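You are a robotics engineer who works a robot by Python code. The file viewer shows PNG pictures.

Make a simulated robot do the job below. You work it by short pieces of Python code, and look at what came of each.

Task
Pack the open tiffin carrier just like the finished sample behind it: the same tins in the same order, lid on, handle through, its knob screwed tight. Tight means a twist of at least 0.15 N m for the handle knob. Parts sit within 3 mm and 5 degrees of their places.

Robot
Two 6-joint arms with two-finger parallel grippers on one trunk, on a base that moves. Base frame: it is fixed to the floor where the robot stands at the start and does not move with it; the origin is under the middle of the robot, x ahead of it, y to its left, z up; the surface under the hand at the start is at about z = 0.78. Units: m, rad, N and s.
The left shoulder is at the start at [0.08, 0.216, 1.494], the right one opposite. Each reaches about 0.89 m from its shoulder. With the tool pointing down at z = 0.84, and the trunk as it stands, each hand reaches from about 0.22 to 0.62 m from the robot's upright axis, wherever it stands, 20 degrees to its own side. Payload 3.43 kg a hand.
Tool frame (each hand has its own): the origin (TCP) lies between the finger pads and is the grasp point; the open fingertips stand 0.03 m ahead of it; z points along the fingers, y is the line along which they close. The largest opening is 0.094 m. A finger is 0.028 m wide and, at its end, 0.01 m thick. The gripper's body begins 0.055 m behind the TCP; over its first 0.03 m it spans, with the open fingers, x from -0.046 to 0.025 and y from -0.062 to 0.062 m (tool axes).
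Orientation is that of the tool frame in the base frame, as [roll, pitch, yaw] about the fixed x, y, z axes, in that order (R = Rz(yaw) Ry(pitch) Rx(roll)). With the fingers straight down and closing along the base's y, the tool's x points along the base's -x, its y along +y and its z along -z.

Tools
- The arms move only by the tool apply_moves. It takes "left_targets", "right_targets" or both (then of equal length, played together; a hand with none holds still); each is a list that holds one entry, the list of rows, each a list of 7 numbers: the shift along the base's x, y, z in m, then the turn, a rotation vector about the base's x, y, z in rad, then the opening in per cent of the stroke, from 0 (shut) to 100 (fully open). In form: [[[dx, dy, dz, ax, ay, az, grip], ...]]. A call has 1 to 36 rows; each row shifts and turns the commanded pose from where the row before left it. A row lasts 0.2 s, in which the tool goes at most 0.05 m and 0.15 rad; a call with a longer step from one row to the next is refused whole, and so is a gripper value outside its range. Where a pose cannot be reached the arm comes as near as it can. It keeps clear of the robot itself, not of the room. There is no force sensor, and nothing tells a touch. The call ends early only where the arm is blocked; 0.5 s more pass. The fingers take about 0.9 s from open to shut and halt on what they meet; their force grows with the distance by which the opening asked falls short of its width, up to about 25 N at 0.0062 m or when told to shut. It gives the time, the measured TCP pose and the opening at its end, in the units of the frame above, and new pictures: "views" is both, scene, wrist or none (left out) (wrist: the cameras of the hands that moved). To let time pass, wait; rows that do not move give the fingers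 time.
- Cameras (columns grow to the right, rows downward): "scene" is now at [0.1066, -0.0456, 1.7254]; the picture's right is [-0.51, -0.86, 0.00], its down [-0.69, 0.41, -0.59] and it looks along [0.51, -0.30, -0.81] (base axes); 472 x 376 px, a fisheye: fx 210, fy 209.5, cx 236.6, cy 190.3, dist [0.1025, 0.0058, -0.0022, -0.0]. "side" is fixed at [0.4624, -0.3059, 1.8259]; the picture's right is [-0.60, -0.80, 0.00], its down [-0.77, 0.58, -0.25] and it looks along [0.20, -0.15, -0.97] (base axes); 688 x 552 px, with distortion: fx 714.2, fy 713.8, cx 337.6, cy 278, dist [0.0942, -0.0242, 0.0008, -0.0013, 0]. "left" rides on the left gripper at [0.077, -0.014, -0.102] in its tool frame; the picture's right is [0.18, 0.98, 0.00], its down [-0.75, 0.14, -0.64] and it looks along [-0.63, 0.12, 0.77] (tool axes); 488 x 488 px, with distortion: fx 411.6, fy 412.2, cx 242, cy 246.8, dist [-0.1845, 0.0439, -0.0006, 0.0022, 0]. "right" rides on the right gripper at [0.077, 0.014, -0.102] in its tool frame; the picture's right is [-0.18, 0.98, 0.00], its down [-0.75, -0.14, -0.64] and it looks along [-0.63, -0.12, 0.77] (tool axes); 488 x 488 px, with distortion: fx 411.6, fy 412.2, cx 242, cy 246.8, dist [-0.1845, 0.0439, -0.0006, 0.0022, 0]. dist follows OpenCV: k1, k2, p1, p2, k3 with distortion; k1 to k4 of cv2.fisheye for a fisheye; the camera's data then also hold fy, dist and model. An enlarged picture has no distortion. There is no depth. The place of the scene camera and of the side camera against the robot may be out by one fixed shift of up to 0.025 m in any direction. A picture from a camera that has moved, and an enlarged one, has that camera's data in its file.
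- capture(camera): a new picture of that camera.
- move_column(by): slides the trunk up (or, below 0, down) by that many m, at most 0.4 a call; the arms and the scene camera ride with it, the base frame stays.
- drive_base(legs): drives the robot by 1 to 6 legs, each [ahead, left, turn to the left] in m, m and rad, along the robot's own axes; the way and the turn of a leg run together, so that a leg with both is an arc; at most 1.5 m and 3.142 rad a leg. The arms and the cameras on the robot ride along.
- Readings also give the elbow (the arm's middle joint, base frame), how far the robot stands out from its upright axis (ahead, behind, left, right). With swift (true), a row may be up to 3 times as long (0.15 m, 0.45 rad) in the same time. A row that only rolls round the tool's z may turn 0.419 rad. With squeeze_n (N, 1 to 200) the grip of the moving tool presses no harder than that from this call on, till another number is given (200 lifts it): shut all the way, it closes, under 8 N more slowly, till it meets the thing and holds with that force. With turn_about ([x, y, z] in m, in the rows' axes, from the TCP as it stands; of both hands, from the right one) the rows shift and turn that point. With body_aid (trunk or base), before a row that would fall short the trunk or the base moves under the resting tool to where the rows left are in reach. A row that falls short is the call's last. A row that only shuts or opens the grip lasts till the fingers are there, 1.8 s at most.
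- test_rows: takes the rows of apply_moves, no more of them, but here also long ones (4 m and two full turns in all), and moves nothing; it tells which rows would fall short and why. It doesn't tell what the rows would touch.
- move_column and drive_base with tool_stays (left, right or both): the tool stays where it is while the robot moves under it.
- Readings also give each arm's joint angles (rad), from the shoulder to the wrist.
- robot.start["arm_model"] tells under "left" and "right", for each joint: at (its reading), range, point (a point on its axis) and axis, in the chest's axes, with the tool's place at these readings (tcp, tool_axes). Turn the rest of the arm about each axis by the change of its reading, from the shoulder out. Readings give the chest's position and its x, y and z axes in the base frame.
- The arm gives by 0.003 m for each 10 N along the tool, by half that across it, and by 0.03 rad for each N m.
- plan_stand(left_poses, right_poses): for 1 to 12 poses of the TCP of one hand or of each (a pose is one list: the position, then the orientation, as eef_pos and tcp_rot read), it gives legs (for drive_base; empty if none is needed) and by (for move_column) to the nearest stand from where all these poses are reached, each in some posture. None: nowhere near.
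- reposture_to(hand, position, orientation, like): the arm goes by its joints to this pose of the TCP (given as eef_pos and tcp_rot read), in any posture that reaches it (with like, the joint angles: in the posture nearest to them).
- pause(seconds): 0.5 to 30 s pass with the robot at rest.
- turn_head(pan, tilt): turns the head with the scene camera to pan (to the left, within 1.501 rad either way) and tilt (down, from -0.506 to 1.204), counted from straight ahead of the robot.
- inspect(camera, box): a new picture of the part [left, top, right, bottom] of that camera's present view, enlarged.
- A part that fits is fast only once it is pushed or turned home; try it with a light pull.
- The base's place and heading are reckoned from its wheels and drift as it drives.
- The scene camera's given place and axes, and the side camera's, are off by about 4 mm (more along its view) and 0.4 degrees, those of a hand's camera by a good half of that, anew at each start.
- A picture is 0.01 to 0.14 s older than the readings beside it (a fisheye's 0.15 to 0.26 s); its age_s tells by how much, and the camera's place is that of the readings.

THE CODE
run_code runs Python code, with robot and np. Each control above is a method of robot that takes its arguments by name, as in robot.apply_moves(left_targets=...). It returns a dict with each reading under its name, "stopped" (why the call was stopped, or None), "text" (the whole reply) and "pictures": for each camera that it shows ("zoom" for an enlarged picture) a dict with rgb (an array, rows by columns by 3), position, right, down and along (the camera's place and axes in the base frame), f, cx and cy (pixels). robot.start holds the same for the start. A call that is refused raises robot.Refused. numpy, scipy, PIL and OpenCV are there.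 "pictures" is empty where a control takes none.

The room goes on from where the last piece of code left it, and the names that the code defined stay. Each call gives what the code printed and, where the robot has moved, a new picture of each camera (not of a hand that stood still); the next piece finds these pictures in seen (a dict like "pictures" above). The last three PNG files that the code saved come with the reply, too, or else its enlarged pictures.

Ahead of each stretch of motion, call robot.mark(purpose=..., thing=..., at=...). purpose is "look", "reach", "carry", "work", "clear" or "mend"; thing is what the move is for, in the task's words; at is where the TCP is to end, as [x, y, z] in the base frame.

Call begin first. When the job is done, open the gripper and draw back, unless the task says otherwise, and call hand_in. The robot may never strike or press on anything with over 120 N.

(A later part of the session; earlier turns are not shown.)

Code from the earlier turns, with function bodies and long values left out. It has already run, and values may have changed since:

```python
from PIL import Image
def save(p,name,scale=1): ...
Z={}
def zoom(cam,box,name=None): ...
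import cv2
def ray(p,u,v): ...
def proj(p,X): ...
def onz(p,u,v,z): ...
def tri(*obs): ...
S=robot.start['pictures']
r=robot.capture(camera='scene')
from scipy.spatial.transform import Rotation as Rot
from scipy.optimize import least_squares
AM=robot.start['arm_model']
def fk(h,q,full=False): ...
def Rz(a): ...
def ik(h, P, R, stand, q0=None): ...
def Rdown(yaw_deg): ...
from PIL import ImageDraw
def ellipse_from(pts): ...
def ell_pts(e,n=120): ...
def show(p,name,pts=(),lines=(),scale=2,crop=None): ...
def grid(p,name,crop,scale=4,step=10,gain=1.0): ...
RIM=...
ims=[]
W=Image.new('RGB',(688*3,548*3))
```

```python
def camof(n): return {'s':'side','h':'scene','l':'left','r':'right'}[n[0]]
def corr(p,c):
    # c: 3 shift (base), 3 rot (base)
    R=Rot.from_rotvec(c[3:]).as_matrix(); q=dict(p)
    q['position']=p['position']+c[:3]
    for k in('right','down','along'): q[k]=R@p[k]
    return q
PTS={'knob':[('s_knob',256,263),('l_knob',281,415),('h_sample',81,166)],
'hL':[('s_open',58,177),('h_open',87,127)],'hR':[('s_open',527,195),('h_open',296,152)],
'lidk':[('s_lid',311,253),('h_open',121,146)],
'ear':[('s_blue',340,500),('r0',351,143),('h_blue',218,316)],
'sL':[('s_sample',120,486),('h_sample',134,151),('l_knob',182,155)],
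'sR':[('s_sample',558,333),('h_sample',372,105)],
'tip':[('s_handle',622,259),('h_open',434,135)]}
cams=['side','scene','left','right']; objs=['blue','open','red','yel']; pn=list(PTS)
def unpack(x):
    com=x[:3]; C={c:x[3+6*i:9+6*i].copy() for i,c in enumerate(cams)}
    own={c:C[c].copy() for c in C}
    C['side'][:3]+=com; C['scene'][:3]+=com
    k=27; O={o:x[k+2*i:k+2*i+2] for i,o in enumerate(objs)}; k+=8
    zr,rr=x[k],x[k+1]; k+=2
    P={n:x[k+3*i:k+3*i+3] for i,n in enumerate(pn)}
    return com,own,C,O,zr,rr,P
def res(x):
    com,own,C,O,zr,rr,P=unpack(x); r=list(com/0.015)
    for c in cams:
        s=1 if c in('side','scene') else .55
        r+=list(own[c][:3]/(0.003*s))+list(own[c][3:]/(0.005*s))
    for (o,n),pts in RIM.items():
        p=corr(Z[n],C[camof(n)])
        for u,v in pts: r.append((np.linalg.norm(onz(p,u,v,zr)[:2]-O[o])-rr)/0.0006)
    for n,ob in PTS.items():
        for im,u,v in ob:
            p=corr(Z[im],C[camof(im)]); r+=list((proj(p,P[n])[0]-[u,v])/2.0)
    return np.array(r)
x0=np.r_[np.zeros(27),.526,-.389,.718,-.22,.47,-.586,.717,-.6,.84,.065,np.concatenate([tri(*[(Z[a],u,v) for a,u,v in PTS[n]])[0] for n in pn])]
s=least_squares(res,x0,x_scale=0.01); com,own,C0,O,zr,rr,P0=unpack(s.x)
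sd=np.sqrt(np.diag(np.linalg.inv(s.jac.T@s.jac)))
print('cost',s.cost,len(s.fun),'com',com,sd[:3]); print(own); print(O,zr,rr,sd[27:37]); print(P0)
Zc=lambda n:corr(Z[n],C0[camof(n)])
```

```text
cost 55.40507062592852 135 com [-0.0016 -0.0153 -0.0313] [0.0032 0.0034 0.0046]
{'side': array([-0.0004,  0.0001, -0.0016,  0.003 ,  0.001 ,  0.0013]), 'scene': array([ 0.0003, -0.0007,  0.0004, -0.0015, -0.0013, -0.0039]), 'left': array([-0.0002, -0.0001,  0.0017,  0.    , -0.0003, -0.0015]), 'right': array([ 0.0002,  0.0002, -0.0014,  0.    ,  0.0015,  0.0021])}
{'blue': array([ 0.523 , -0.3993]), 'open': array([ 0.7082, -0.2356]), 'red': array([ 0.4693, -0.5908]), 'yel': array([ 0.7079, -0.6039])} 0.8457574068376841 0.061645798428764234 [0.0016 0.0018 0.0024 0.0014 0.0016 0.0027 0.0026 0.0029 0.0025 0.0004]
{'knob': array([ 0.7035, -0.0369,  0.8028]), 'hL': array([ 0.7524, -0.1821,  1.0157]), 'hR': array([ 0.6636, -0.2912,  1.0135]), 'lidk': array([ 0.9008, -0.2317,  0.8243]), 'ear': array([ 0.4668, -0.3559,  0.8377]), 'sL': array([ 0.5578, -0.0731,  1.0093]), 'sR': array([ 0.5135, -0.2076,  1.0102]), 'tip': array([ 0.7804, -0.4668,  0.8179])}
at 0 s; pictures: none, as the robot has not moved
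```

```python
rr_=res(s.x); print(np.round(rr_[:27],1)); print(np.round(rr_[27:],1))
sd_=corr(S['side'],C0['side'])
th=np.radians(-18.2); TS=lambda X:np.array([X[0]*np.cos(th)+X[1]*np.sin(th),-X[0]*np.sin(th)+X[1]*np.cos(th)])
for n,(u,v) in dict(FR=(622,423),BR=(472,88),F1=(278,551),B1=(0,217),L1=(0,325),L2=(42,500)).items(): X=onz(sd_,u,v,0.78); print(n,X,TS(X))
for n,(u,v) in dict(FL=(45,470),F2=(470,368),).items(): X=onz(Zc('h_sample'),u,v,0.78); print(n,X,TS(X))
for u,v in [(225,330),(252,322),(290,314),(316,308)]: X=onz(Zc('h_legs'),u,v,0); print('leg',X,TS(X))
rc=corr(S['right'],C0['right'])
for u,v in [(404,33),(408,19),(136,0)]: X=onz(rc,u,v,0); print('leg r',X,TS(X))
for z in(0.15,0.25): print('base',[onz(Zc('h_base'),u,v,z) for u,v in [(285,178),(235,177),(150,215),(60,292),(310,225)]])
# food level: far inner wall / food boundary
for n,o,pts in [('s_yel','yel',[(345,107),(440,131),(250,128)]),('s_red','red',[(420,96),(500,172),(535,260)]),('r0','blue',[(245,396),(150,370),(350,365)])]:
    for u,v in pts:
        zs=np.linspace(0.80,0.846,47); e=[abs(np.linalg.norm(onz(Zc(n),u,v,z)[:2]-O[o])-0.0598) for z in zs]; print(n,round(zs[int(np.argmin(e))],3),end='; ')
print()
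print('red ears',onz(Zc('s_red'),104,244,0.838),onz(Zc('s_red'),585,297,0.838))
print('yel ears',onz(Zc('s_yel'),447,81,0.838),onz(Zc('s_yel'),243,449,0.838))
print('head',tri((Zc('s_handle'),122,246),(Zc('h_open'),255,115)),onz(Zc('s_handle'),55,245,0.818),onz(Zc('s_handle'),583,258,0.818))
print('sample lid knob',tri((Zc('s_sample'),365,408),(Zc('h_sample'),262,153)))
zoom('scene',[178,208,222,252],'h_sample2')
zoom('side',[155,195,215,240],'s_head')
zoom('side',[245,195,305,240],'s_tip')
```

```text
[-0.1 -1.  -2.1 -0.1  0.  -0.5  0.6  0.2  0.3  0.1 -0.2  0.1 -0.3 -0.3
 -0.8 -0.1 -0.   1.1  0.  -0.1 -0.5  0.1  0.1 -0.8  0.   0.5  0.8]
[-0.4 -0.3  0.1 -0.5 -1.1 -0.1  0.2 -0.5  0.5  0.2  0.3 -0.  -1.5  1.7
  2.  -1.2 -0.2  0.3  0.9 -0.3 -1.  -0.2  0.3  0.   0.2 -0.2  0.3 -0.6
  0.7 -0.4  1.3 -0.1  0.1 -1.3 -1.5 -0.7 -1.1  3.5 -2.8 -2.5  3.3 -1.7
 -1.5  1.6 -0.2  2.4 -0.6 -1.7 -0.4 -0.5 -0.2 -0.1 -0.   2.5  2.2 -1.3
  0.1 -0.5  1.1  0.4  1.5 -0.8  0.1 -0.1  0.1 -0.2 -0.6  0.7  1.1 -0.5
  0.2  0.   0.5  0.2  0.  -0.4 -0.2  0.   0.3  0.1 -0.2  0.   0.4  0.1
  0.  -0.  -0.1 -0.   0.5 -0.6  0.7 -0.   0.3  0.3  0.2  0.3  0.4 -0.
  0.1  0.2  0.1 -0.  -0.2 -0.  -0.2  0.   0.5  0. ]
FR [ 0.2721 -0.6649  0.78  ] [ 0.4662 -0.5466]
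BR [ 0.7886 -0.8291  0.78  ] [ 1.0081 -0.5413]
F1 [ 0.4216 -0.1914  0.78  ] [ 0.4602 -0.0502]
B1 [ 1.0433 -0.1382  0.78  ] [1.0343 0.1946]
L1 [ 0.9034 -0.056   0.78  ] [0.8757 0.229 ]
L2 [0.6641 0.0187 0.78  ] [0.6251 0.2251]
FL [0.5065 0.0671 0.78  ] [0.4601 0.2219]
F2 [ 0.4198 -0.2155  0.78  ] [ 0.4661 -0.0736]
leg [0.5582 0.1242 0.    ] [0.4915 0.2923]
leg [0.5482 0.0878 0.    ] [0.4934 0.2546]
leg [0.5302 0.0379 0.    ] [0.4919 0.2016]
leg [0.5184 0.0032 0.    ] [0.4915 0.1649]
leg r [0.5461 0.0105 0.    ] [0.5155 0.1805]
leg r [0.5111 0.0211 0.    ] [0.4789 0.1797]
leg r [ 0.3459 -0.6532  0.    ] [ 0.5326 -0.5125]
base [array([ 0.1761, -0.3058,  0.15  ]), array([ 0.2322, -0.2162,  0.15  ]), array([ 0.2645, -0.0295,  0.15  ]), array([0.2421, 0.1799, 0.15  ]), array([ 0.0811, -0.3007,  0.15  ])]
base [array([ 0.1716, -0.29  ,  0.25  ]), array([ 0.224 , -0.2062,  0.25  ]), array([ 0.2542, -0.0316,  0.25  ]), array([0.2333, 0.1643, 0.25  ]), array([ 0.0826, -0.2853,  0.25  ])]
s_yel 0.828; s_yel 0.831; s_yel 0.829; s_red 0.832; s_red 0.827; s_red 0.827; r0 0.829; r0 0.825; r0 0.829; 
red ears [ 0.5175 -0.5386  0.838 ] [ 0.4197 -0.6417  0.838 ]
yel ears [ 0.7384 -0.6705  0.838 ] [ 0.6785 -0.5395  0.838 ]
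head (array([ 0.8763, -0.3448,  0.822 ]), [0.0, 0.0]) [ 0.8909 -0.3284  0.818 ] [ 0.788  -0.4574  0.818 ]
sample lid knob (array([ 0.5341, -0.1403,  0.9818]), [0.0002, 0.0002])
h_sample2 8.38 times; it has an f, cx and cy of it (472, 472, 3) 1760.8 552.9 -108.4
s_head 11.61 times; it has an f, cx and cy of i (548, 688, 3) 8292.3 2104.7 973.4
s_tip 11.50 times; it has an f, cx and cy of i (548, 688, 3) 8214.9 1062.2 969.1
at 0 s; pictures: h_sample2.png, s_head.png, s_tip.png
```

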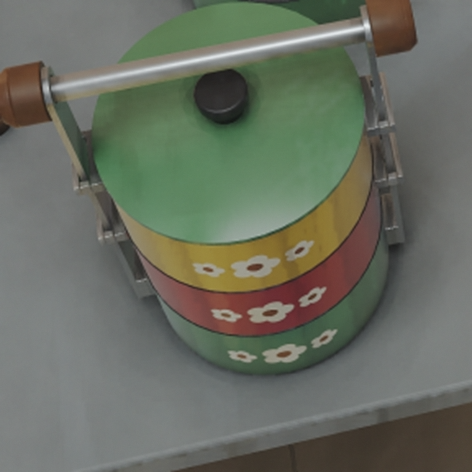

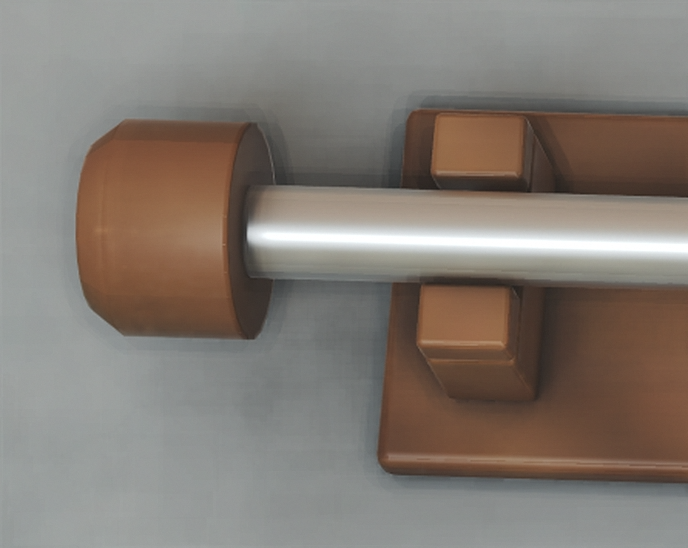

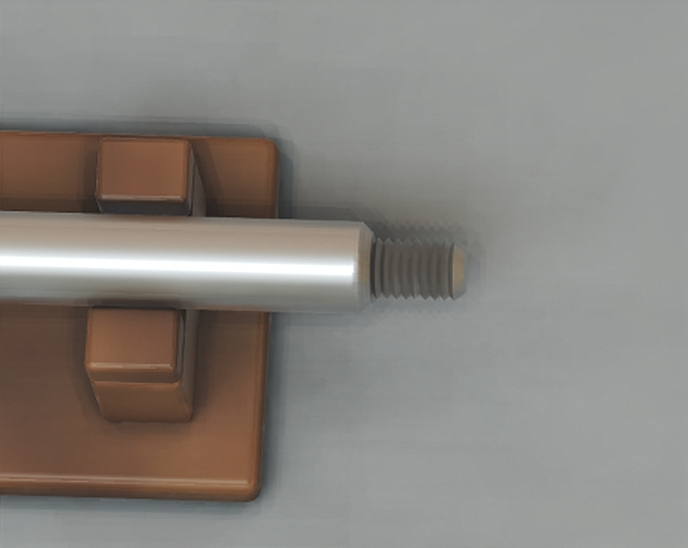

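```python
def u2(deg): return np.array([np.cos(np.radians(deg)),np.sin(np.radians(deg)),0.])
UP=np.array([0,0,1.])
def Rxz(x,z):
    z=np.array(z,float); z/=np.linalg.norm(z); x=np.array(x,float); x=x-z*(x@z); x/=np.linalg.norm(x); return np.stack([x,np.cross(z,x),z],1)
def Rv(a,deg): a=np.array(a,float); return Rot.from_rotvec(a/np.linalg.norm(a)*np.radians(deg)).as_matrix()
CC=np.array([0.708,-0.2356,0]); AX=50.86; a_=u2(AX)
def poses(side=+1,tl=15,thd=25):
    L={};R={}
    rd=AX+90*side
    R['red']=(np.array([.4693,-.5908,.862])+.0616*u2(46.5+90*side),Rxz(-u2(46.5),-UP))
    R['yel']=(np.array([.7079,-.6039,.862])+.0616*u2(114.6+90*side),Rxz(-u2(114.6),-UP))
    R['thr']=(CC+.0616*u2(rd)+[0,0,1.075],Rxz(-a_,-UP))
    R['set']=(CC+.0616*u2(rd)+[0,0,.92],Rxz(-a_,-UP))
    R['knob']=(np.array([.7035,-.0369,.818]),Rxz(-u2(20),-UP))
    R['screw']=(np.array([.6636,-.2912,1.014])-a_*0.04,Rxz(UP,a_))
    z=-UP*np.cos(np.radians(tl))+u2(-30)*np.sin(np.radians(tl))
    L['lid']=(np.array([.9008,-.2317,.815])-0.022*z,Rxz(-u2(-30),z))
    L['lidset']=(CC+[0,0,.975]-0.022*z,Rxz(-u2(-30),z))
    z=-UP*np.cos(np.radians(thd))+u2(AX-90)*np.sin(np.radians(thd))
    for sg,nm in((1,'p'),(-1,'m')):
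        L['head'+nm]=(np.array([.887,-.333,.82])-0.018*z,Rxz(sg*a_,z))
        L['ins0'+nm]=(np.array([.7524,-.1821,1.015])+a_*.19-0.018*z,Rxz(sg*a_,z))
        L['ins1'+nm]=(np.array([.7524,-.1821,1.015])+a_*.018-0.018*z,Rxz(sg*a_,z))
    return L,R
def stand_of(t,s_,hd,zc): return [t*np.cos(th)-s_*np.sin(th),t*np.sin(th)+s_*np.cos(th),np.radians(hd),zc]
def ikm(h,P,R,st):
    best=None
    for q7 in(0,2,-2):
        q0=np.array([0,.5,0,1.2,0,-1.7,q7]); r=ik(h,P,R,st,q0)
        if best is None or r[1]<best[1]-1e-4: best=r
        if best[1]<1e-4: break
    return best
def report(st,**k):
    L,R=poses(**k)
    for h,D in(('left',L),('right',R)):
        for n,(P,Rm) in D.items():
            out=''
            for zc in(1.495,1.42,1.35):
                q,e,m=ikm(h,P,Rm,st[:3]+[zc]); out+=' | %s e%.3f'%(np.round(q[[0,1,3,4,5,6]],1),e) if e<1e-3 else ' | --- %.3f'%e
            print(h[0],n,out)
report(stand_of(0.25,-0.1,-18,0))
```

```text
l lid  | --- 0.025 | [-0.1  0.6  0.7  0.  -1.1 -0.1] e0.000 | [-0.1  0.6  1.   0.  -1.3 -0.1] e0.000
l lidset  | [-0.3  0.1  1.8 -0.  -1.6  0.1] e0.000 | [-0.3  0.1  2.  -0.  -1.8  0.1] e0.000 | --- 0.009
l headp  | --- 0.034 | [-0.2  0.7  0.6  0.1 -0.8 -1.8] e0.000 | [-0.2  0.6  1.   0.1 -1.1 -1.7] e0.000
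l ins0p  | [ 0.4  0.3  1.6  0.3 -1.5 -2.3] e0.000 | [ 0.4  0.3  1.7  0.3 -1.7 -2.2] e0.000 | [ 0.4  0.4  1.8  0.3 -1.9 -2.1] e0.000
l ins1p  | [-0.   0.   1.9  0.1 -1.5 -1.9] e0.000 | [-0.   0.1  2.1  0.2 -1.8 -1.9] e0.000 | [-0.   0.2  2.2  0.2 -2.  -1.8] e0.000
l headm  | --- 0.034 | [-0.2  0.7  0.6  0.1 -0.8  1.4] e0.000 | [-0.2  0.6  1.   0.1 -1.1  1.4] e0.000
l ins0m  | [ 0.4  0.3  1.6  0.3 -1.5  0.9] e0.000 | [ 0.4  0.3  1.7  0.3 -1.7  0.9] e0.000 | [ 0.4  0.4  1.8  0.3 -1.9  1. ] e0.000
l ins1m  | [-0.   0.   1.9  0.1 -1.5  1.2] e0.000 | [-0.   0.1  2.1  0.2 -1.8  1.3] e0.000 | [-0.   0.2  2.2  0.2 -2.   1.3] e0.000
r red  | [ 0.3 -0.3  1.7  0.  -1.5 -1.4] e0.000 | [ 0.3 -0.3  2.   0.  -1.7 -1.4] e0.000 | [ 0.3 -0.3  2.2  0.  -1.9 -1.4] e0.000
r yel  | [ 0.2  0.5  0.8  0.  -1.3 -2.5] e0.000 | [ 0.2  0.4  1.2  0.  -1.6 -2.5] e0.000 | [ 0.2  0.4  1.4  0.  -1.8 -2.5] e0.000
r thr  | [-0.7  0.4  1.6  0.  -2.  -0.5] e0.000 | --- 0.041 | --- 0.078
r set  | [-0.7  0.4  1.1  0.  -1.5 -0.5] e0.000 | [-0.7  0.4  1.4  0.  -1.8 -0.5] e0.000 | [-0.7  0.4  1.5  0.  -2.  -0.5] e0.000
r knob  | --- 0.071 | --- 0.034 | --- 0.006
r screw  | [-0.1 -0.1  1.4  1.7 -1.2  1.3] e0.000 | [-0.1 -0.1  1.7  1.6 -1.1  1.6] e0.000 | [-0.1 -0.1  1.9  1.5 -1.2  1.8] e0.000
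at 0 s; pictures: none, as the robot has not moved
```

```python
def segd(p1,p2,q1,q2,n=25):
    A=p1+np.linspace(0,1,n)[:,None]*(p2-p1); d=q2-q1; t=np.clip((A-q1)@d/max(d@d,1e-12),0,1)
    return np.min(np.linalg.norm(A-(q1+t[:,None]*d),axis=1))
def caps(h,q,st):
    P,R,pts=fk(h,q,True); Rc=Rz(st[2]); c=np.array([st[0],st[1],st[3]])
    pts=[Rc@p+c for p in pts]; P=Rc@P+c; R=Rc@R
    ua=(pts[2]-pts[1]); ua/=np.linalg.norm(ua); fa=pts[5]-pts[4]; fa/=np.linalg.norm(fa)
    sg=-1 if h=='left' else 1
    return dict(upper=(pts[1],pts[1]+ua*.33,.045),elbow=(pts[3],pts[3],.055),fore=(pts[4]-fa*.07,pts[5],.038),wrist=(pts[5],P-R[:,2]*.10,.042),
      body=(P+R@[-.01,-.04,-.075],P+R@[-.01,.04,-.075],.035),cam=(P+R@[.04,0,-.11],P+R@[.085,sg*.014,-.115],.03))
sLp=np.array([.5578,-.0731,1.01]); sRp=np.array([.5135,-.2076,1.01]); sa=(sLp-sRp)/np.linalg.norm(sLp-sRp); sc=(sLp+sRp)/2
hL=np.array([.7524,-.1821,1.0145]); hR=np.array([.6636,-.2912,1.0145])
def obst():
    return dict(sh=(sLp+sa*.015,sRp-sa*.015,.016),sb=(sc*[1,1,0]+[0,0,.8],sc*[1,1,0]+[0,0,.925],.075),uL=(hL*[1,1,0]+[0,0,.8],hL+[0,0,.003],.011),uR=(hR*[1,1,0]+[0,0,.8],hR+[0,0,.003],.011))
def clear(h,q,st,links=('upper','elbow','fore','wrist')):
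    cp=caps(h,q,st); best=(9,'')
    for l in links:
        a,b,r=cp[l]
        for n,(c,d,r2) in obst().items():
            v=segd(a,b,c,d)-r-r2
            if v<best[0]: best=(v,l+'-'+n)
    return best
def ana(h,P,R,st):
    # chest height that gives elbow angle 0.55 (or the top)
    for zc in np.arange(1.50,1.19,-0.02):
        s4=list(st[:3])+[zc]; W=P-R[:,2]*.205; sh=Rz(st[2])@np.array([.0797,.2158*(1 if h=='left' else -1),0])+[st[0],st[1],zc]
        if np.linalg.norm(W-sh)<0.674:
            q,e,m=ikm(h,P,R,s4)
            if e<1e-3: c=clear(h,q,s4); return '%.2f %.3f %s'%(zc,c[0],c[1])
    return 'none'
outl=np.array([(0.265,0),(0.255,.1),(0.235,.21),(0.21,.27),(0.176,.31),(0.08,.31)]); outl=np.r_[outl,outl*[1,-1]]
def basecl(t,s_,hd):
    a=np.radians(hd)-th; o=outl@np.array([[np.cos(a),np.sin(a)],[-np.sin(a),np.cos(a)]])+[t,s_]
    d=9
    for (t0,t1,s0,s1) in[(.49,.53,.165,.30),(.49,.53,-.53,-.485)]:
        d=min(d,np.min(np.hypot(np.maximum(np.maximum(t0-o[:,0],o[:,0]-t1),0),np.maximum(np.maximum(s0-o[:,1],o[:,1]-s1),0))))
    return d
for (t,s_,hd) in[(.25,-.11,-18),(.26,-.13,-18),(.25,-.13,-28),(.25,-.12,-38),(.2,0,-18),(.2,.1,-18),(.16,.05,-35),(.24,-.06,-8)]:
    st=stand_of(t,s_,hd,0); print((t,s_,hd),'base %.3f'%basecl(t,s_,hd))
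    for tl in(0,15):
        L,R=poses(tl=tl,thd=tl); print('   tilt',tl,'lid',ana('left',*L['lid'],st),'| head',ana('left',*L['headm'],st))
    print('   knob',ana('right',*R['knob'],st),'| yel',ana('right',*R['yel'],st),'| thr',ana('right',*R['thr'],st))
r=robot.test_rows(right_targets=[[[0,0.38,0,0,0,0,100],[0,0,-0.12,0,0,0,100]]+[[-0.02,0,0,0,0,0,100]]*14]); print(r['text'])
```

```text
(0.25, -0.11, -18) base 0.031
   tilt 0 lid 1.34 -0.002 fore-uL | head 1.26 0.010 upper-sh
   tilt 15 lid 1.42 -0.004 fore-uL | head 1.38 0.022 fore-uL
   knob 1.28 -0.028 fore-sh | yel 1.50 0.272 fore-uR | thr 1.50 0.130 wrist-uL
(0.26, -0.13, -18) base 0.032
   tilt 0 lid 1.36 0.001 fore-uL | head 1.30 0.026 fore-uL
   tilt 15 lid 1.44 -0.001 fore-uL | head 1.40 0.027 fore-uL
   knob 1.26 -0.029 fore-sh | yel 1.50 0.275 fore-uR | thr 1.50 0.130 wrist-uL
(0.25, -0.13, -28) base 0.024
   tilt 0 lid 1.40 0.008 fore-uL | head 1.36 0.040 fore-uL
   tilt 15 lid 1.48 0.008 fore-uL | head 1.44 0.035 fore-uL
   knob none | yel 1.48 0.279 fore-uR | thr 1.50 0.130 wrist-uL
(0.25, -0.12, -38) base 0.053
   tilt 0 lid 1.44 0.015 fore-uL | head 1.42 0.055 fore-uL
   tilt 15 lid 1.50 0.006 fore-uL | head 1.48 0.042 fore-uL
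   knob none | yel 1.42 0.276 fore-uR | thr 1.50 0.130 wrist-uL
(0.2, 0, -18) base 0.056
   tilt 0 lid none | head none
   tilt 15 lid 1.32 -0.004 fore-uL | head none
   knob 1.38 -0.003 fore-sh | yel 1.42 0.221 elbow-sh | thr none
(0.2, 0.1, -18) base 0.035
   tilt 0 lid none | head none
   tilt 15 lid 1.24 0.002 fore-uL | head none
   knob 1.46 0.010 fore-sh | yel 1.36 0.165 upper-sh | thr none
(0.16, 0.05, -35) base 0.044
   tilt 0 lid 1.20 -0.010 upper-sh | head none
   tilt 15 lid 1.34 -0.002 fore-uL | head 1.22 -0.026 upper-sh
   knob 1.26 -0.040 fore-sh | yel none | thr 1.50 0.130 wrist-uL
(0.24, -0.06, -8) base 0.056
   tilt 0 lid none | head none
   tilt 15 lid 1.34 -0.008 fore-uL | head 1.24 -0.013 upper-sh
   knob 1.40 0.006 fore-sh | yel 1.50 0.241 fore-sh | thr none
right hand would fall short: row 1, 10, 11, 12, 13, 14, 15, 16 (row 1: the arm would meet the other arm; short by 0.01 m and 0.0 rad; no clear posture reaches the last pose from here; it does with the base -0.141 m ahead and 0.141 to the left; with body_aid the robot looks for a place from which the rows are in reach)
at 0 s; pictures: scene, side
```

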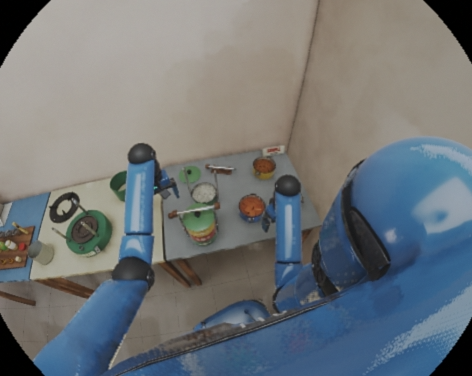

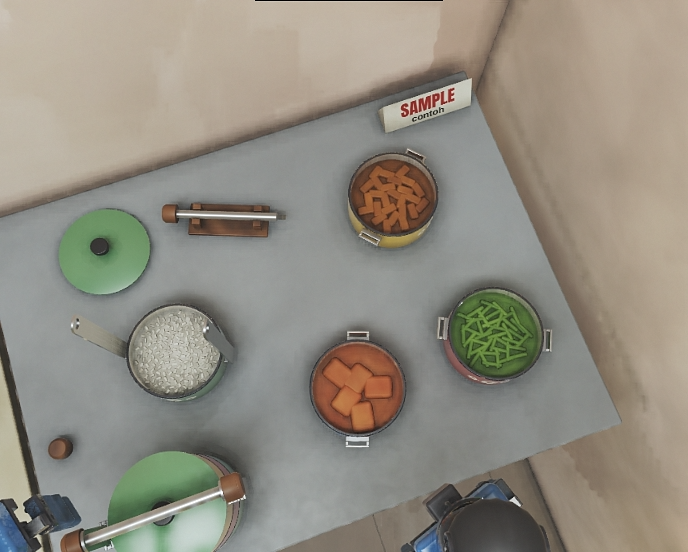

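```python
def planar(h,W,st,zc):
    # tool-down closed form: returns q (without q7) or None
    sg=1 if h=='left' else -1
    sh=Rz(st[2])@np.array([.0797,.2157*sg,0])+[st[0],st[1],zc]; d=W-sh; r=np.hypot(d[0],d[1]); D=np.hypot(r,d[2])
    L1,L2=0.3643,0.3194
    if D>L1+L2-0.002: return None
    az=np.arctan2(d[1],d[0])-st[2]; line=np.arctan2(r,-d[2])
    a1=np.arccos((L1**2+D**2-L2**2)/(2*L1*D)); a2=np.arccos((L2**2+D**2-L1**2)/(2*L2*D))
    q2=line-a1-0.1025; fa=line+a2+0.116
    return np.array([az*sg,q2,0,fa-q2,0,-fa,0])
st0=[0,0,0,1.495]
print(planar('left',np.array([.5821,-.0406,1.495-.1707]),st0,1.495))
def bestz(h,P,st,Dmax=0.679):
    W=np.array(P)+[0,0,.205]; sg=1 if h=='left' else -1
    sh=Rz(st[2])@np.array([.0797,.2157*sg,0])+[st[0],st[1],0]; r=np.hypot(*(W-sh)[:2])
    if r>Dmax-.01: return None
    zc=min(1.505,W[2]+np.sqrt(Dmax**2-r**2)); q=planar(h,W,st,zc)
    c=clear(h,q,list(st[:3])+[zc],links=('upper','elbow','fore'))
    return zc,c[0],c[1],q,r
rows=[]
for hd in(-10,-5,0,5,10,15,20):
  for s_ in np.arange(-.14,.12,.02):
    t=0.26
    while basecl(t,s_,hd)<0.035 or basecl(t-.02,s_,hd)<0.035: t-=0.005
    st=stand_of(t,s_,hd,0); o=[]
    for P in([.9008,-.2317,.838],[.887,-.333,.84],[.7035,-.0369,.815]):
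        b=bestz('right',P,st); o.append((0,-1) if b is None else (b[0],b[1]))
    far=bestz('right',CC+.0616*u2(AX-90)+[0,0,1.075],st); near=bestz('right',CC+.0616*u2(AX+90)+[0,0,1.075],st); lh=bestz('left',hL+a_*.018+[0,0,.02],st)
    rows.append((min(x[1] for x in o),hd,round(s_,2),round(t,3),np.round(o,3).tolist(),round(far[3][5],2),round(near[3][5],2),None if lh is None else round(lh[4],3)))
rows.sort(reverse=True)
for r in rows[:25]: print(r)
```

```text
[-0.4717  0.68    0.      1.2847  0.     -1.9647  0.    ]
(np.float64(0.05269615886020966), 20, np.float64(-0.12), 0.26, [[1.427, 0.061], [1.469, 0.082], [1.5, 0.053]], np.float64(-2.08), np.float64(-2.12), np.float64(0.589))
(np.float64(0.050967698378728596), 20, np.float64(-0.14), 0.26, [[1.41, 0.055], [1.459, 0.081], [1.482, 0.051]], np.float64(-2.06), np.float64(-2.11), np.float64(0.589))
(np.float64(0.05080399775413681), 15, np.float64(-0.1), 0.26, [[1.415, 0.056], [1.458, 0.077], [1.498, 0.051]], np.float64(-2.07), np.float64(-2.12), np.float64(0.571))
(np.float64(0.04893613438941889), 15, np.float64(-0.12), 0.26, [[1.398, 0.05], [1.447, 0.076], [1.479, 0.049]], np.float64(-2.06), np.float64(-2.11), np.float64(0.57))
(np.float64(0.04870648395355824), 10, np.float64(-0.08), 0.26, [[1.402, 0.051], [1.444, 0.071], [1.495, 0.049]], np.float64(-2.06), np.float64(-2.12), np.float64(0.554))
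(np.float64(0.045995392735601236), 20, np.float64(-0.1), 0.26, [[1.442, 0.061], [1.478, 0.082], [1.505, 0.046]], np.float64(-2.09), np.float64(-2.13), np.float64(0.59))
(np.float64(0.045875803915939206), 5, np.float64(-0.06), 0.26, [[1.387, 0.046], [1.428, 0.065], [1.492, 0.046]], np.float64(-2.05), np.float64(-2.11), np.float64(0.538))
(np.float64(0.045406111536345405), 15, np.float64(-0.08), 0.26, [[1.43, 0.058], [1.467, 0.077], [1.505, 0.045]], np.float64(-2.08), np.float64(-2.13), np.float64(0.573))
(np.float64(0.04485743958570964), 10, np.float64(-0.06), 0.26, [[1.417, 0.054], [1.453, 0.072], [1.505, 0.045]], np.float64(-2.07), np.float64(-2.12), np.float64(0.557))
(np.float64(0.04447460596000442), 5, np.float64(-0.04), 0.26, [[1.402, 0.051], [1.437, 0.065], [1.505, 0.044]], np.float64(-2.06), np.float64(-2.12), np.float64(0.541))
(np.float64(0.044412253633861046), 10, np.float64(-0.1), 0.26, [[1.385, 0.044], [1.434, 0.071], [1.477, 0.047]], np.float64(-2.05), np.float64(-2.11), np.float64(0.552))
(np.float64(0.04302583835272808), 15, np.float64(-0.14), 0.26, [[1.379, 0.043], [1.436, 0.076], [1.459, 0.047]], np.float64(-2.04), np.float64(-2.1), np.float64(0.57))
(np.float64(0.04003129031537679), 0, np.float64(-0.04), 0.26, [[1.369, 0.04], [1.41, 0.057], [1.49, 0.044]], np.float64(-2.04), np.float64(-2.11), np.float64(0.522))
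(np.float64(0.03943459280851558), 0, np.float64(-0.02), 0.245, [[1.361, 0.039], [1.396, 0.05], [1.497, 0.042]], np.float64(-2.03), np.float64(-2.11), np.float64(0.541))
(np.float64(0.03866815050465381), 0, np.float64(0.0), 0.24, [[1.368, 0.039], [1.397, 0.048], [1.505, 0.039]], np.float64(-2.03), np.float64(-2.11), np.float64(0.551))
(np.float64(0.03849497902348366), 5, np.float64(-0.08), 0.26, [[1.369, 0.038], [1.417, 0.064], [1.474, 0.044]], np.float64(-2.04), np.float64(-2.1), np.float64(0.535))
(np.float64(0.03787345465703954), 20, np.float64(-0.08), 0.26, [[1.455, 0.06], [1.486, 0.083], [1.505, 0.038]], np.float64(-2.09), np.float64(-2.13), np.float64(0.592))
(np.float64(0.03721688708840881), 10, np.float64(-0.12), 0.26, [[1.365, 0.037], [1.422, 0.07], [1.457, 0.044]], np.float64(-2.03), np.float64(-2.09), np.float64(0.551))
(np.float64(0.03698714077759956), 15, np.float64(-0.06), 0.26, [[1.444, 0.057], [1.474, 0.078], [1.505, 0.037]], np.float64(-2.09), np.float64(-2.13), np.float64(0.576))
(np.float64(0.036117615125153026), 10, np.float64(-0.04), 0.26, [[1.431, 0.054], [1.461, 0.072], [1.505, 0.036]], np.float64(-2.08), np.float64(-2.13), np.float64(0.56))
(np.float64(0.03521240891731323), 5, np.float64(-0.02), 0.26, [[1.417, 0.05], [1.445, 0.066], [1.505, 0.035]], np.float64(-2.07), np.float64(-2.13), np.float64(0.546))
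(np.float64(0.03214924345884519), 0, np.float64(-0.06), 0.26, [[1.351, 0.032], [1.399, 0.057], [1.472, 0.042]], np.float64(-2.02), np.float64(-2.1), np.float64(0.518))
(np.float64(0.030938006626277485), 20, np.float64(-0.06), 0.26, [[1.467, 0.06], [1.493, 0.083], [1.505, 0.031]], np.float64(-2.1), np.float64(-2.14), np.float64(0.594))
(np.float64(0.030741474071337486), 5, np.float64(-0.1), 0.26, [[1.349, 0.031], [1.406, 0.064], [1.454, 0.042]], np.float64(-2.02), np.float64(-2.09), np.float64(0.532))
(np.float64(0.029921707096877893), 15, np.float64(-0.04), 0.26, [[1.456, 0.057], [1.481, 0.079], [1.505, 0.03]], np.float64(-2.09), np.float64(-2.14), np.float64(0.579))
at 0 s; pictures: none, as the robot has not moved
```

```python
st=[0.10,-0.22,0,1.495]
L,R=poses()
R['high']=(R['thr'][0]+[0,0,.042],R['thr'][1])
for n in('red','yel','high','thr','set'):
    q,e,m=ikm('right',*R[n],st); print(n,q,round(e,4),round(m,2),clear('right',q,st,links=('upper','elbow','fore','wrist','body','cam')))
robot.mark(purpose='reach',thing='red tin',at=[0.425,-0.548,0.862])
r=robot.drive_base(legs=[[0.10,-0.22,0]]); print(r['text'])
```

```text
red [ 0.432  -0.2204  0.      1.6977  0.     -1.4775 -1.2435] 0.0 0.53 (np.float64(0.26799626483665695), 'body-sh')
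yel [ 0.39    0.5575  0.      0.6751  0.     -1.2327 -2.3901] 0.0 0.61 (np.float64(0.2672705291188965), 'body-uR')
high [-0.4612  0.5947  0.      1.4239  0.0002 -2.0071 -0.4263] 0.0036 0.0 (np.float64(0.13771891567802277), 'body-uL')
thr [-0.4612  0.5637  0.      1.3481  0.0002 -1.9119 -0.4263] 0.0 0.1 (np.float64(0.10095191729023363), 'body-uL')
set [-0.4613  0.5775  0.      0.8344  0.0002 -1.412  -0.4263] 0.0 0.6 (np.float64(0.014169051611441025), 'body-sb')
time_s: 2.0
left_eef_pos: [0.6831, -0.2556, 1.1179]
left_tcp_rot: [-3.138, 0.002, -3.136]
left_gripper_width: 0.0939
left_joint angles: [-0.471, 0.679, 0.0, 1.285, 0.0, -1.965, 0.471]
left_elbow: [0.4101, -0.1207, 1.2348]
right_eef_pos: [0.442, -0.5949, 1.0208]
right_tcp_rot: [-3.139, 0.0, -3.137]
right_gripper_width: 0.094
right_joint angles: [0.562, -0.099, 0.0, 2.086, -0.002, -1.984, -0.562]
right_elbow: [0.1828, -0.4347, 1.1284]
trunk travel left (down, up): [-0.825, 0.015]
robot x, y, heading: [0.1001, -0.2204, 0.003]
stands out: [0.633, 0.406, 0.372, 0.438]
chest position: [0.1005, -0.2152, 1.4936]
chest axes: [[1.0, 0.0049, 0.0011], [-0.0049, 1.0, -0.0035], [-0.0012, 0.0035, 1.0]]
head pan, tilt: [-0.538, 0.939]
at 2 s; pictures: scene, right, left, side
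```

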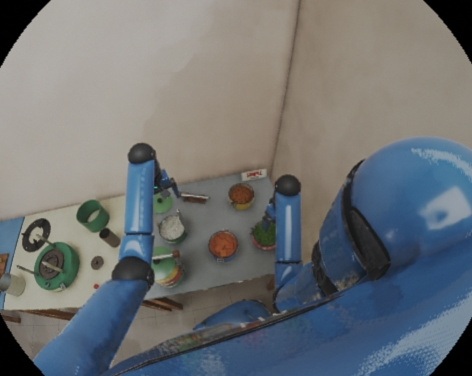

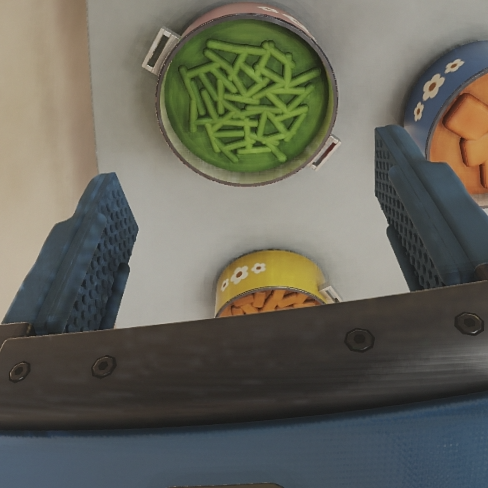

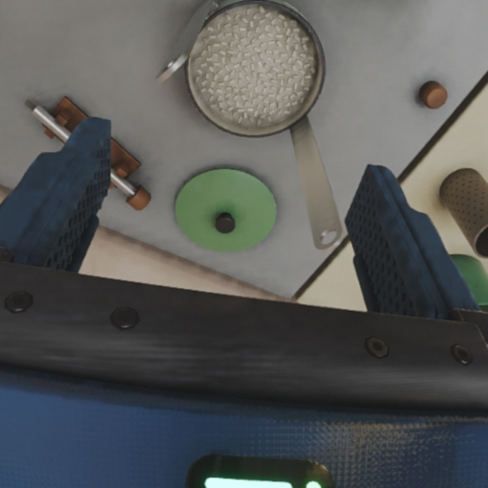

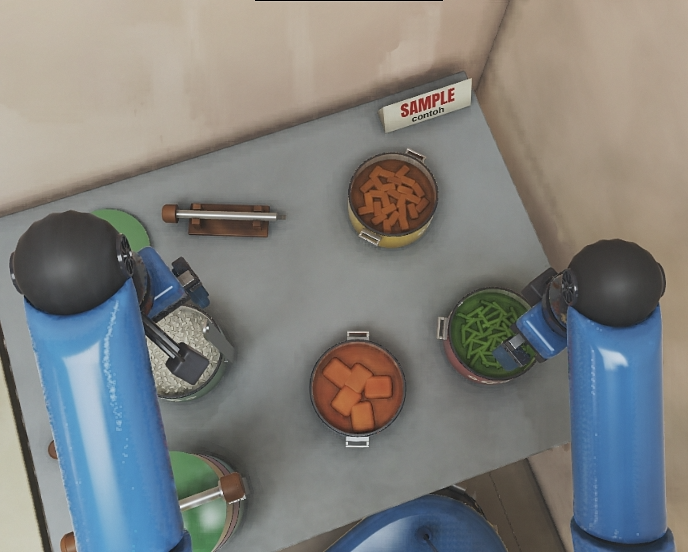

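```python
r=robot.capture(camera='left'); print(r['text']); print([k for k in r]); print(r['pictures']['left']['position'], seen['left']['position'])
def mosaic(names,out,cols=3):
    ims=[Image.fromarray(Z[n]['rgb']) if isinstance(n,str) else n for n in names]
    w=max(i.width for i in ims);h=max(i.height for i in ims); rows=(len(ims)+cols-1)//cols
    W=Image.new('RGB',(w*min(cols,len(ims)),h*rows))
    for i,im in enumerate(ims): W.paste(im,((i%cols)*w,(i//cols)*h))
    W.save(out)
def zq(cam,box,name):
    r=robot.inspect(camera=cam,box=[int(round(b)) for b in box]); Z[name]=r['pictures']['zoom']; return Z[name]
zq('right',[135,0,350,200],'r1_red'); zq('left',[150,0,335,150],'l1_open'); zq('left',[285,190,365,270],'l1_uL')
zq('left',[140,30,220,110],'l1_uR'); zq('left',[165,150,285,270],'l1_lid'); zq('left',[15,80,165,230],'l1_handle')
zq('left',[395,55,475,135],'l1_knob'); zq('right',[200,230,350,330],'r1_yel'); zq('right',[380,30,488,220],'r1_blue')
for n in['r1_red','l1_open','l1_uL']: save(Z[n],n+'.png',1.5)
```

```text
taken
['stopped', 'text', 'taken', 'pictures']
[ 0.6052 -0.2701  1.22  ] [ 0.6052 -0.2701  1.22  ]
at 2 s; pictures: r1_red.png, l1_open.png, l1_uL.png
```

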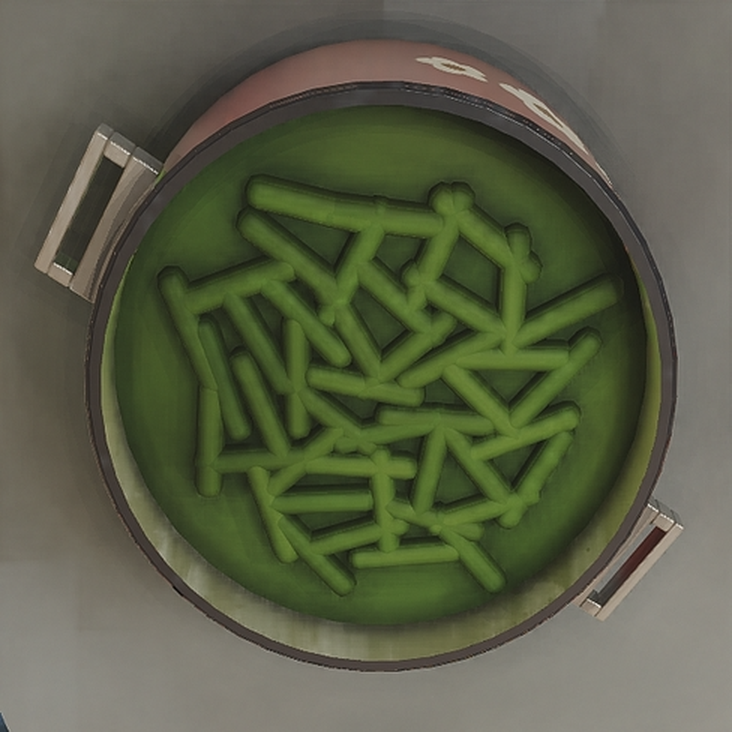

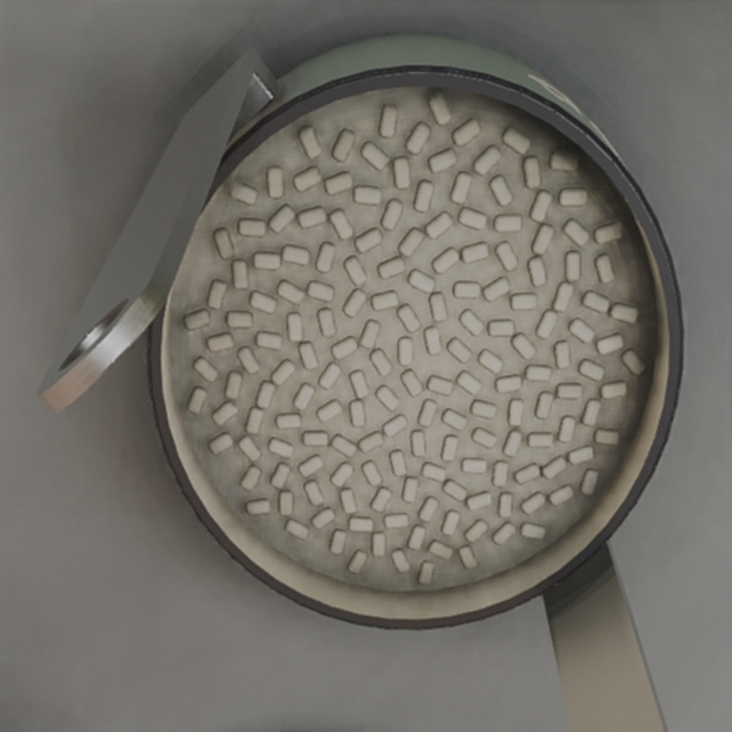

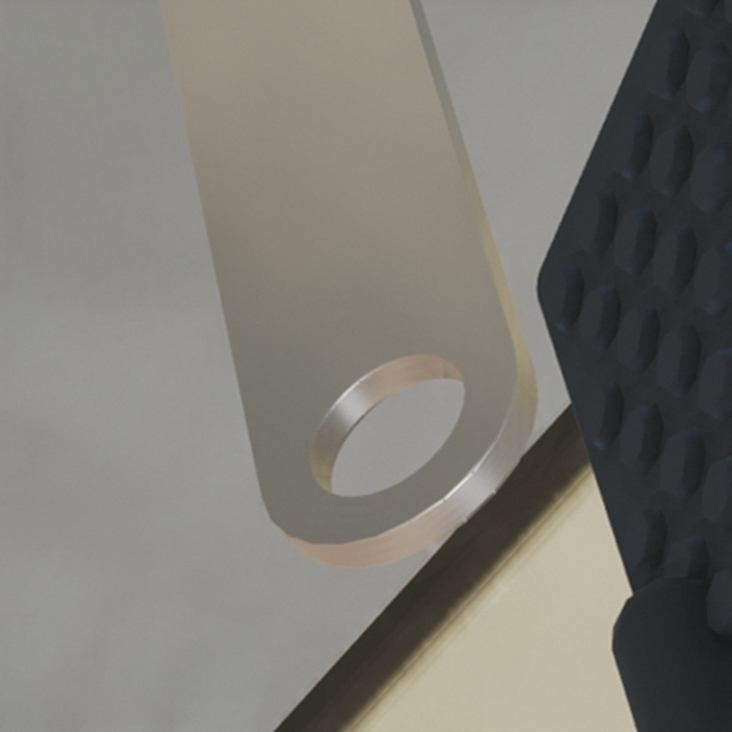

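```python
zq('right',[125,12,195,82],'r1_e1'); zq('right',[290,118,360,188],'r1_e2'); zq('side',[338,420,378,456],'s_e_blue'); zq('side',[338,322,378,354],'s_e_blue2')
mosaic(['r1_e1','r1_e2','s_e_blue','s_e_blue2'],'a.png',2)
mosaic(['l1_uR','l1_lid','l1_handle','l1_knob','r1_yel','r1_blue'],'b.png',3)
for n in['r1_e1','r1_e2','s_e_blue','l1_uR','l1_lid','l1_uL']: print(n,Z[n]['f'],Z[n]['rgb'].shape)
```

```text
r1_e1 2381.2 (488, 488, 3)
r1_e2 2721.7 (488, 488, 3)
s_e_blue 11025.0 (548, 688, 3)
l1_uR 2183.6 (488, 488, 3)
l1_lid 1648.2 (488, 488, 3)
l1_uL 2443.9 (488, 488, 3)
at 2 s; pictures: a.png, b.png
```

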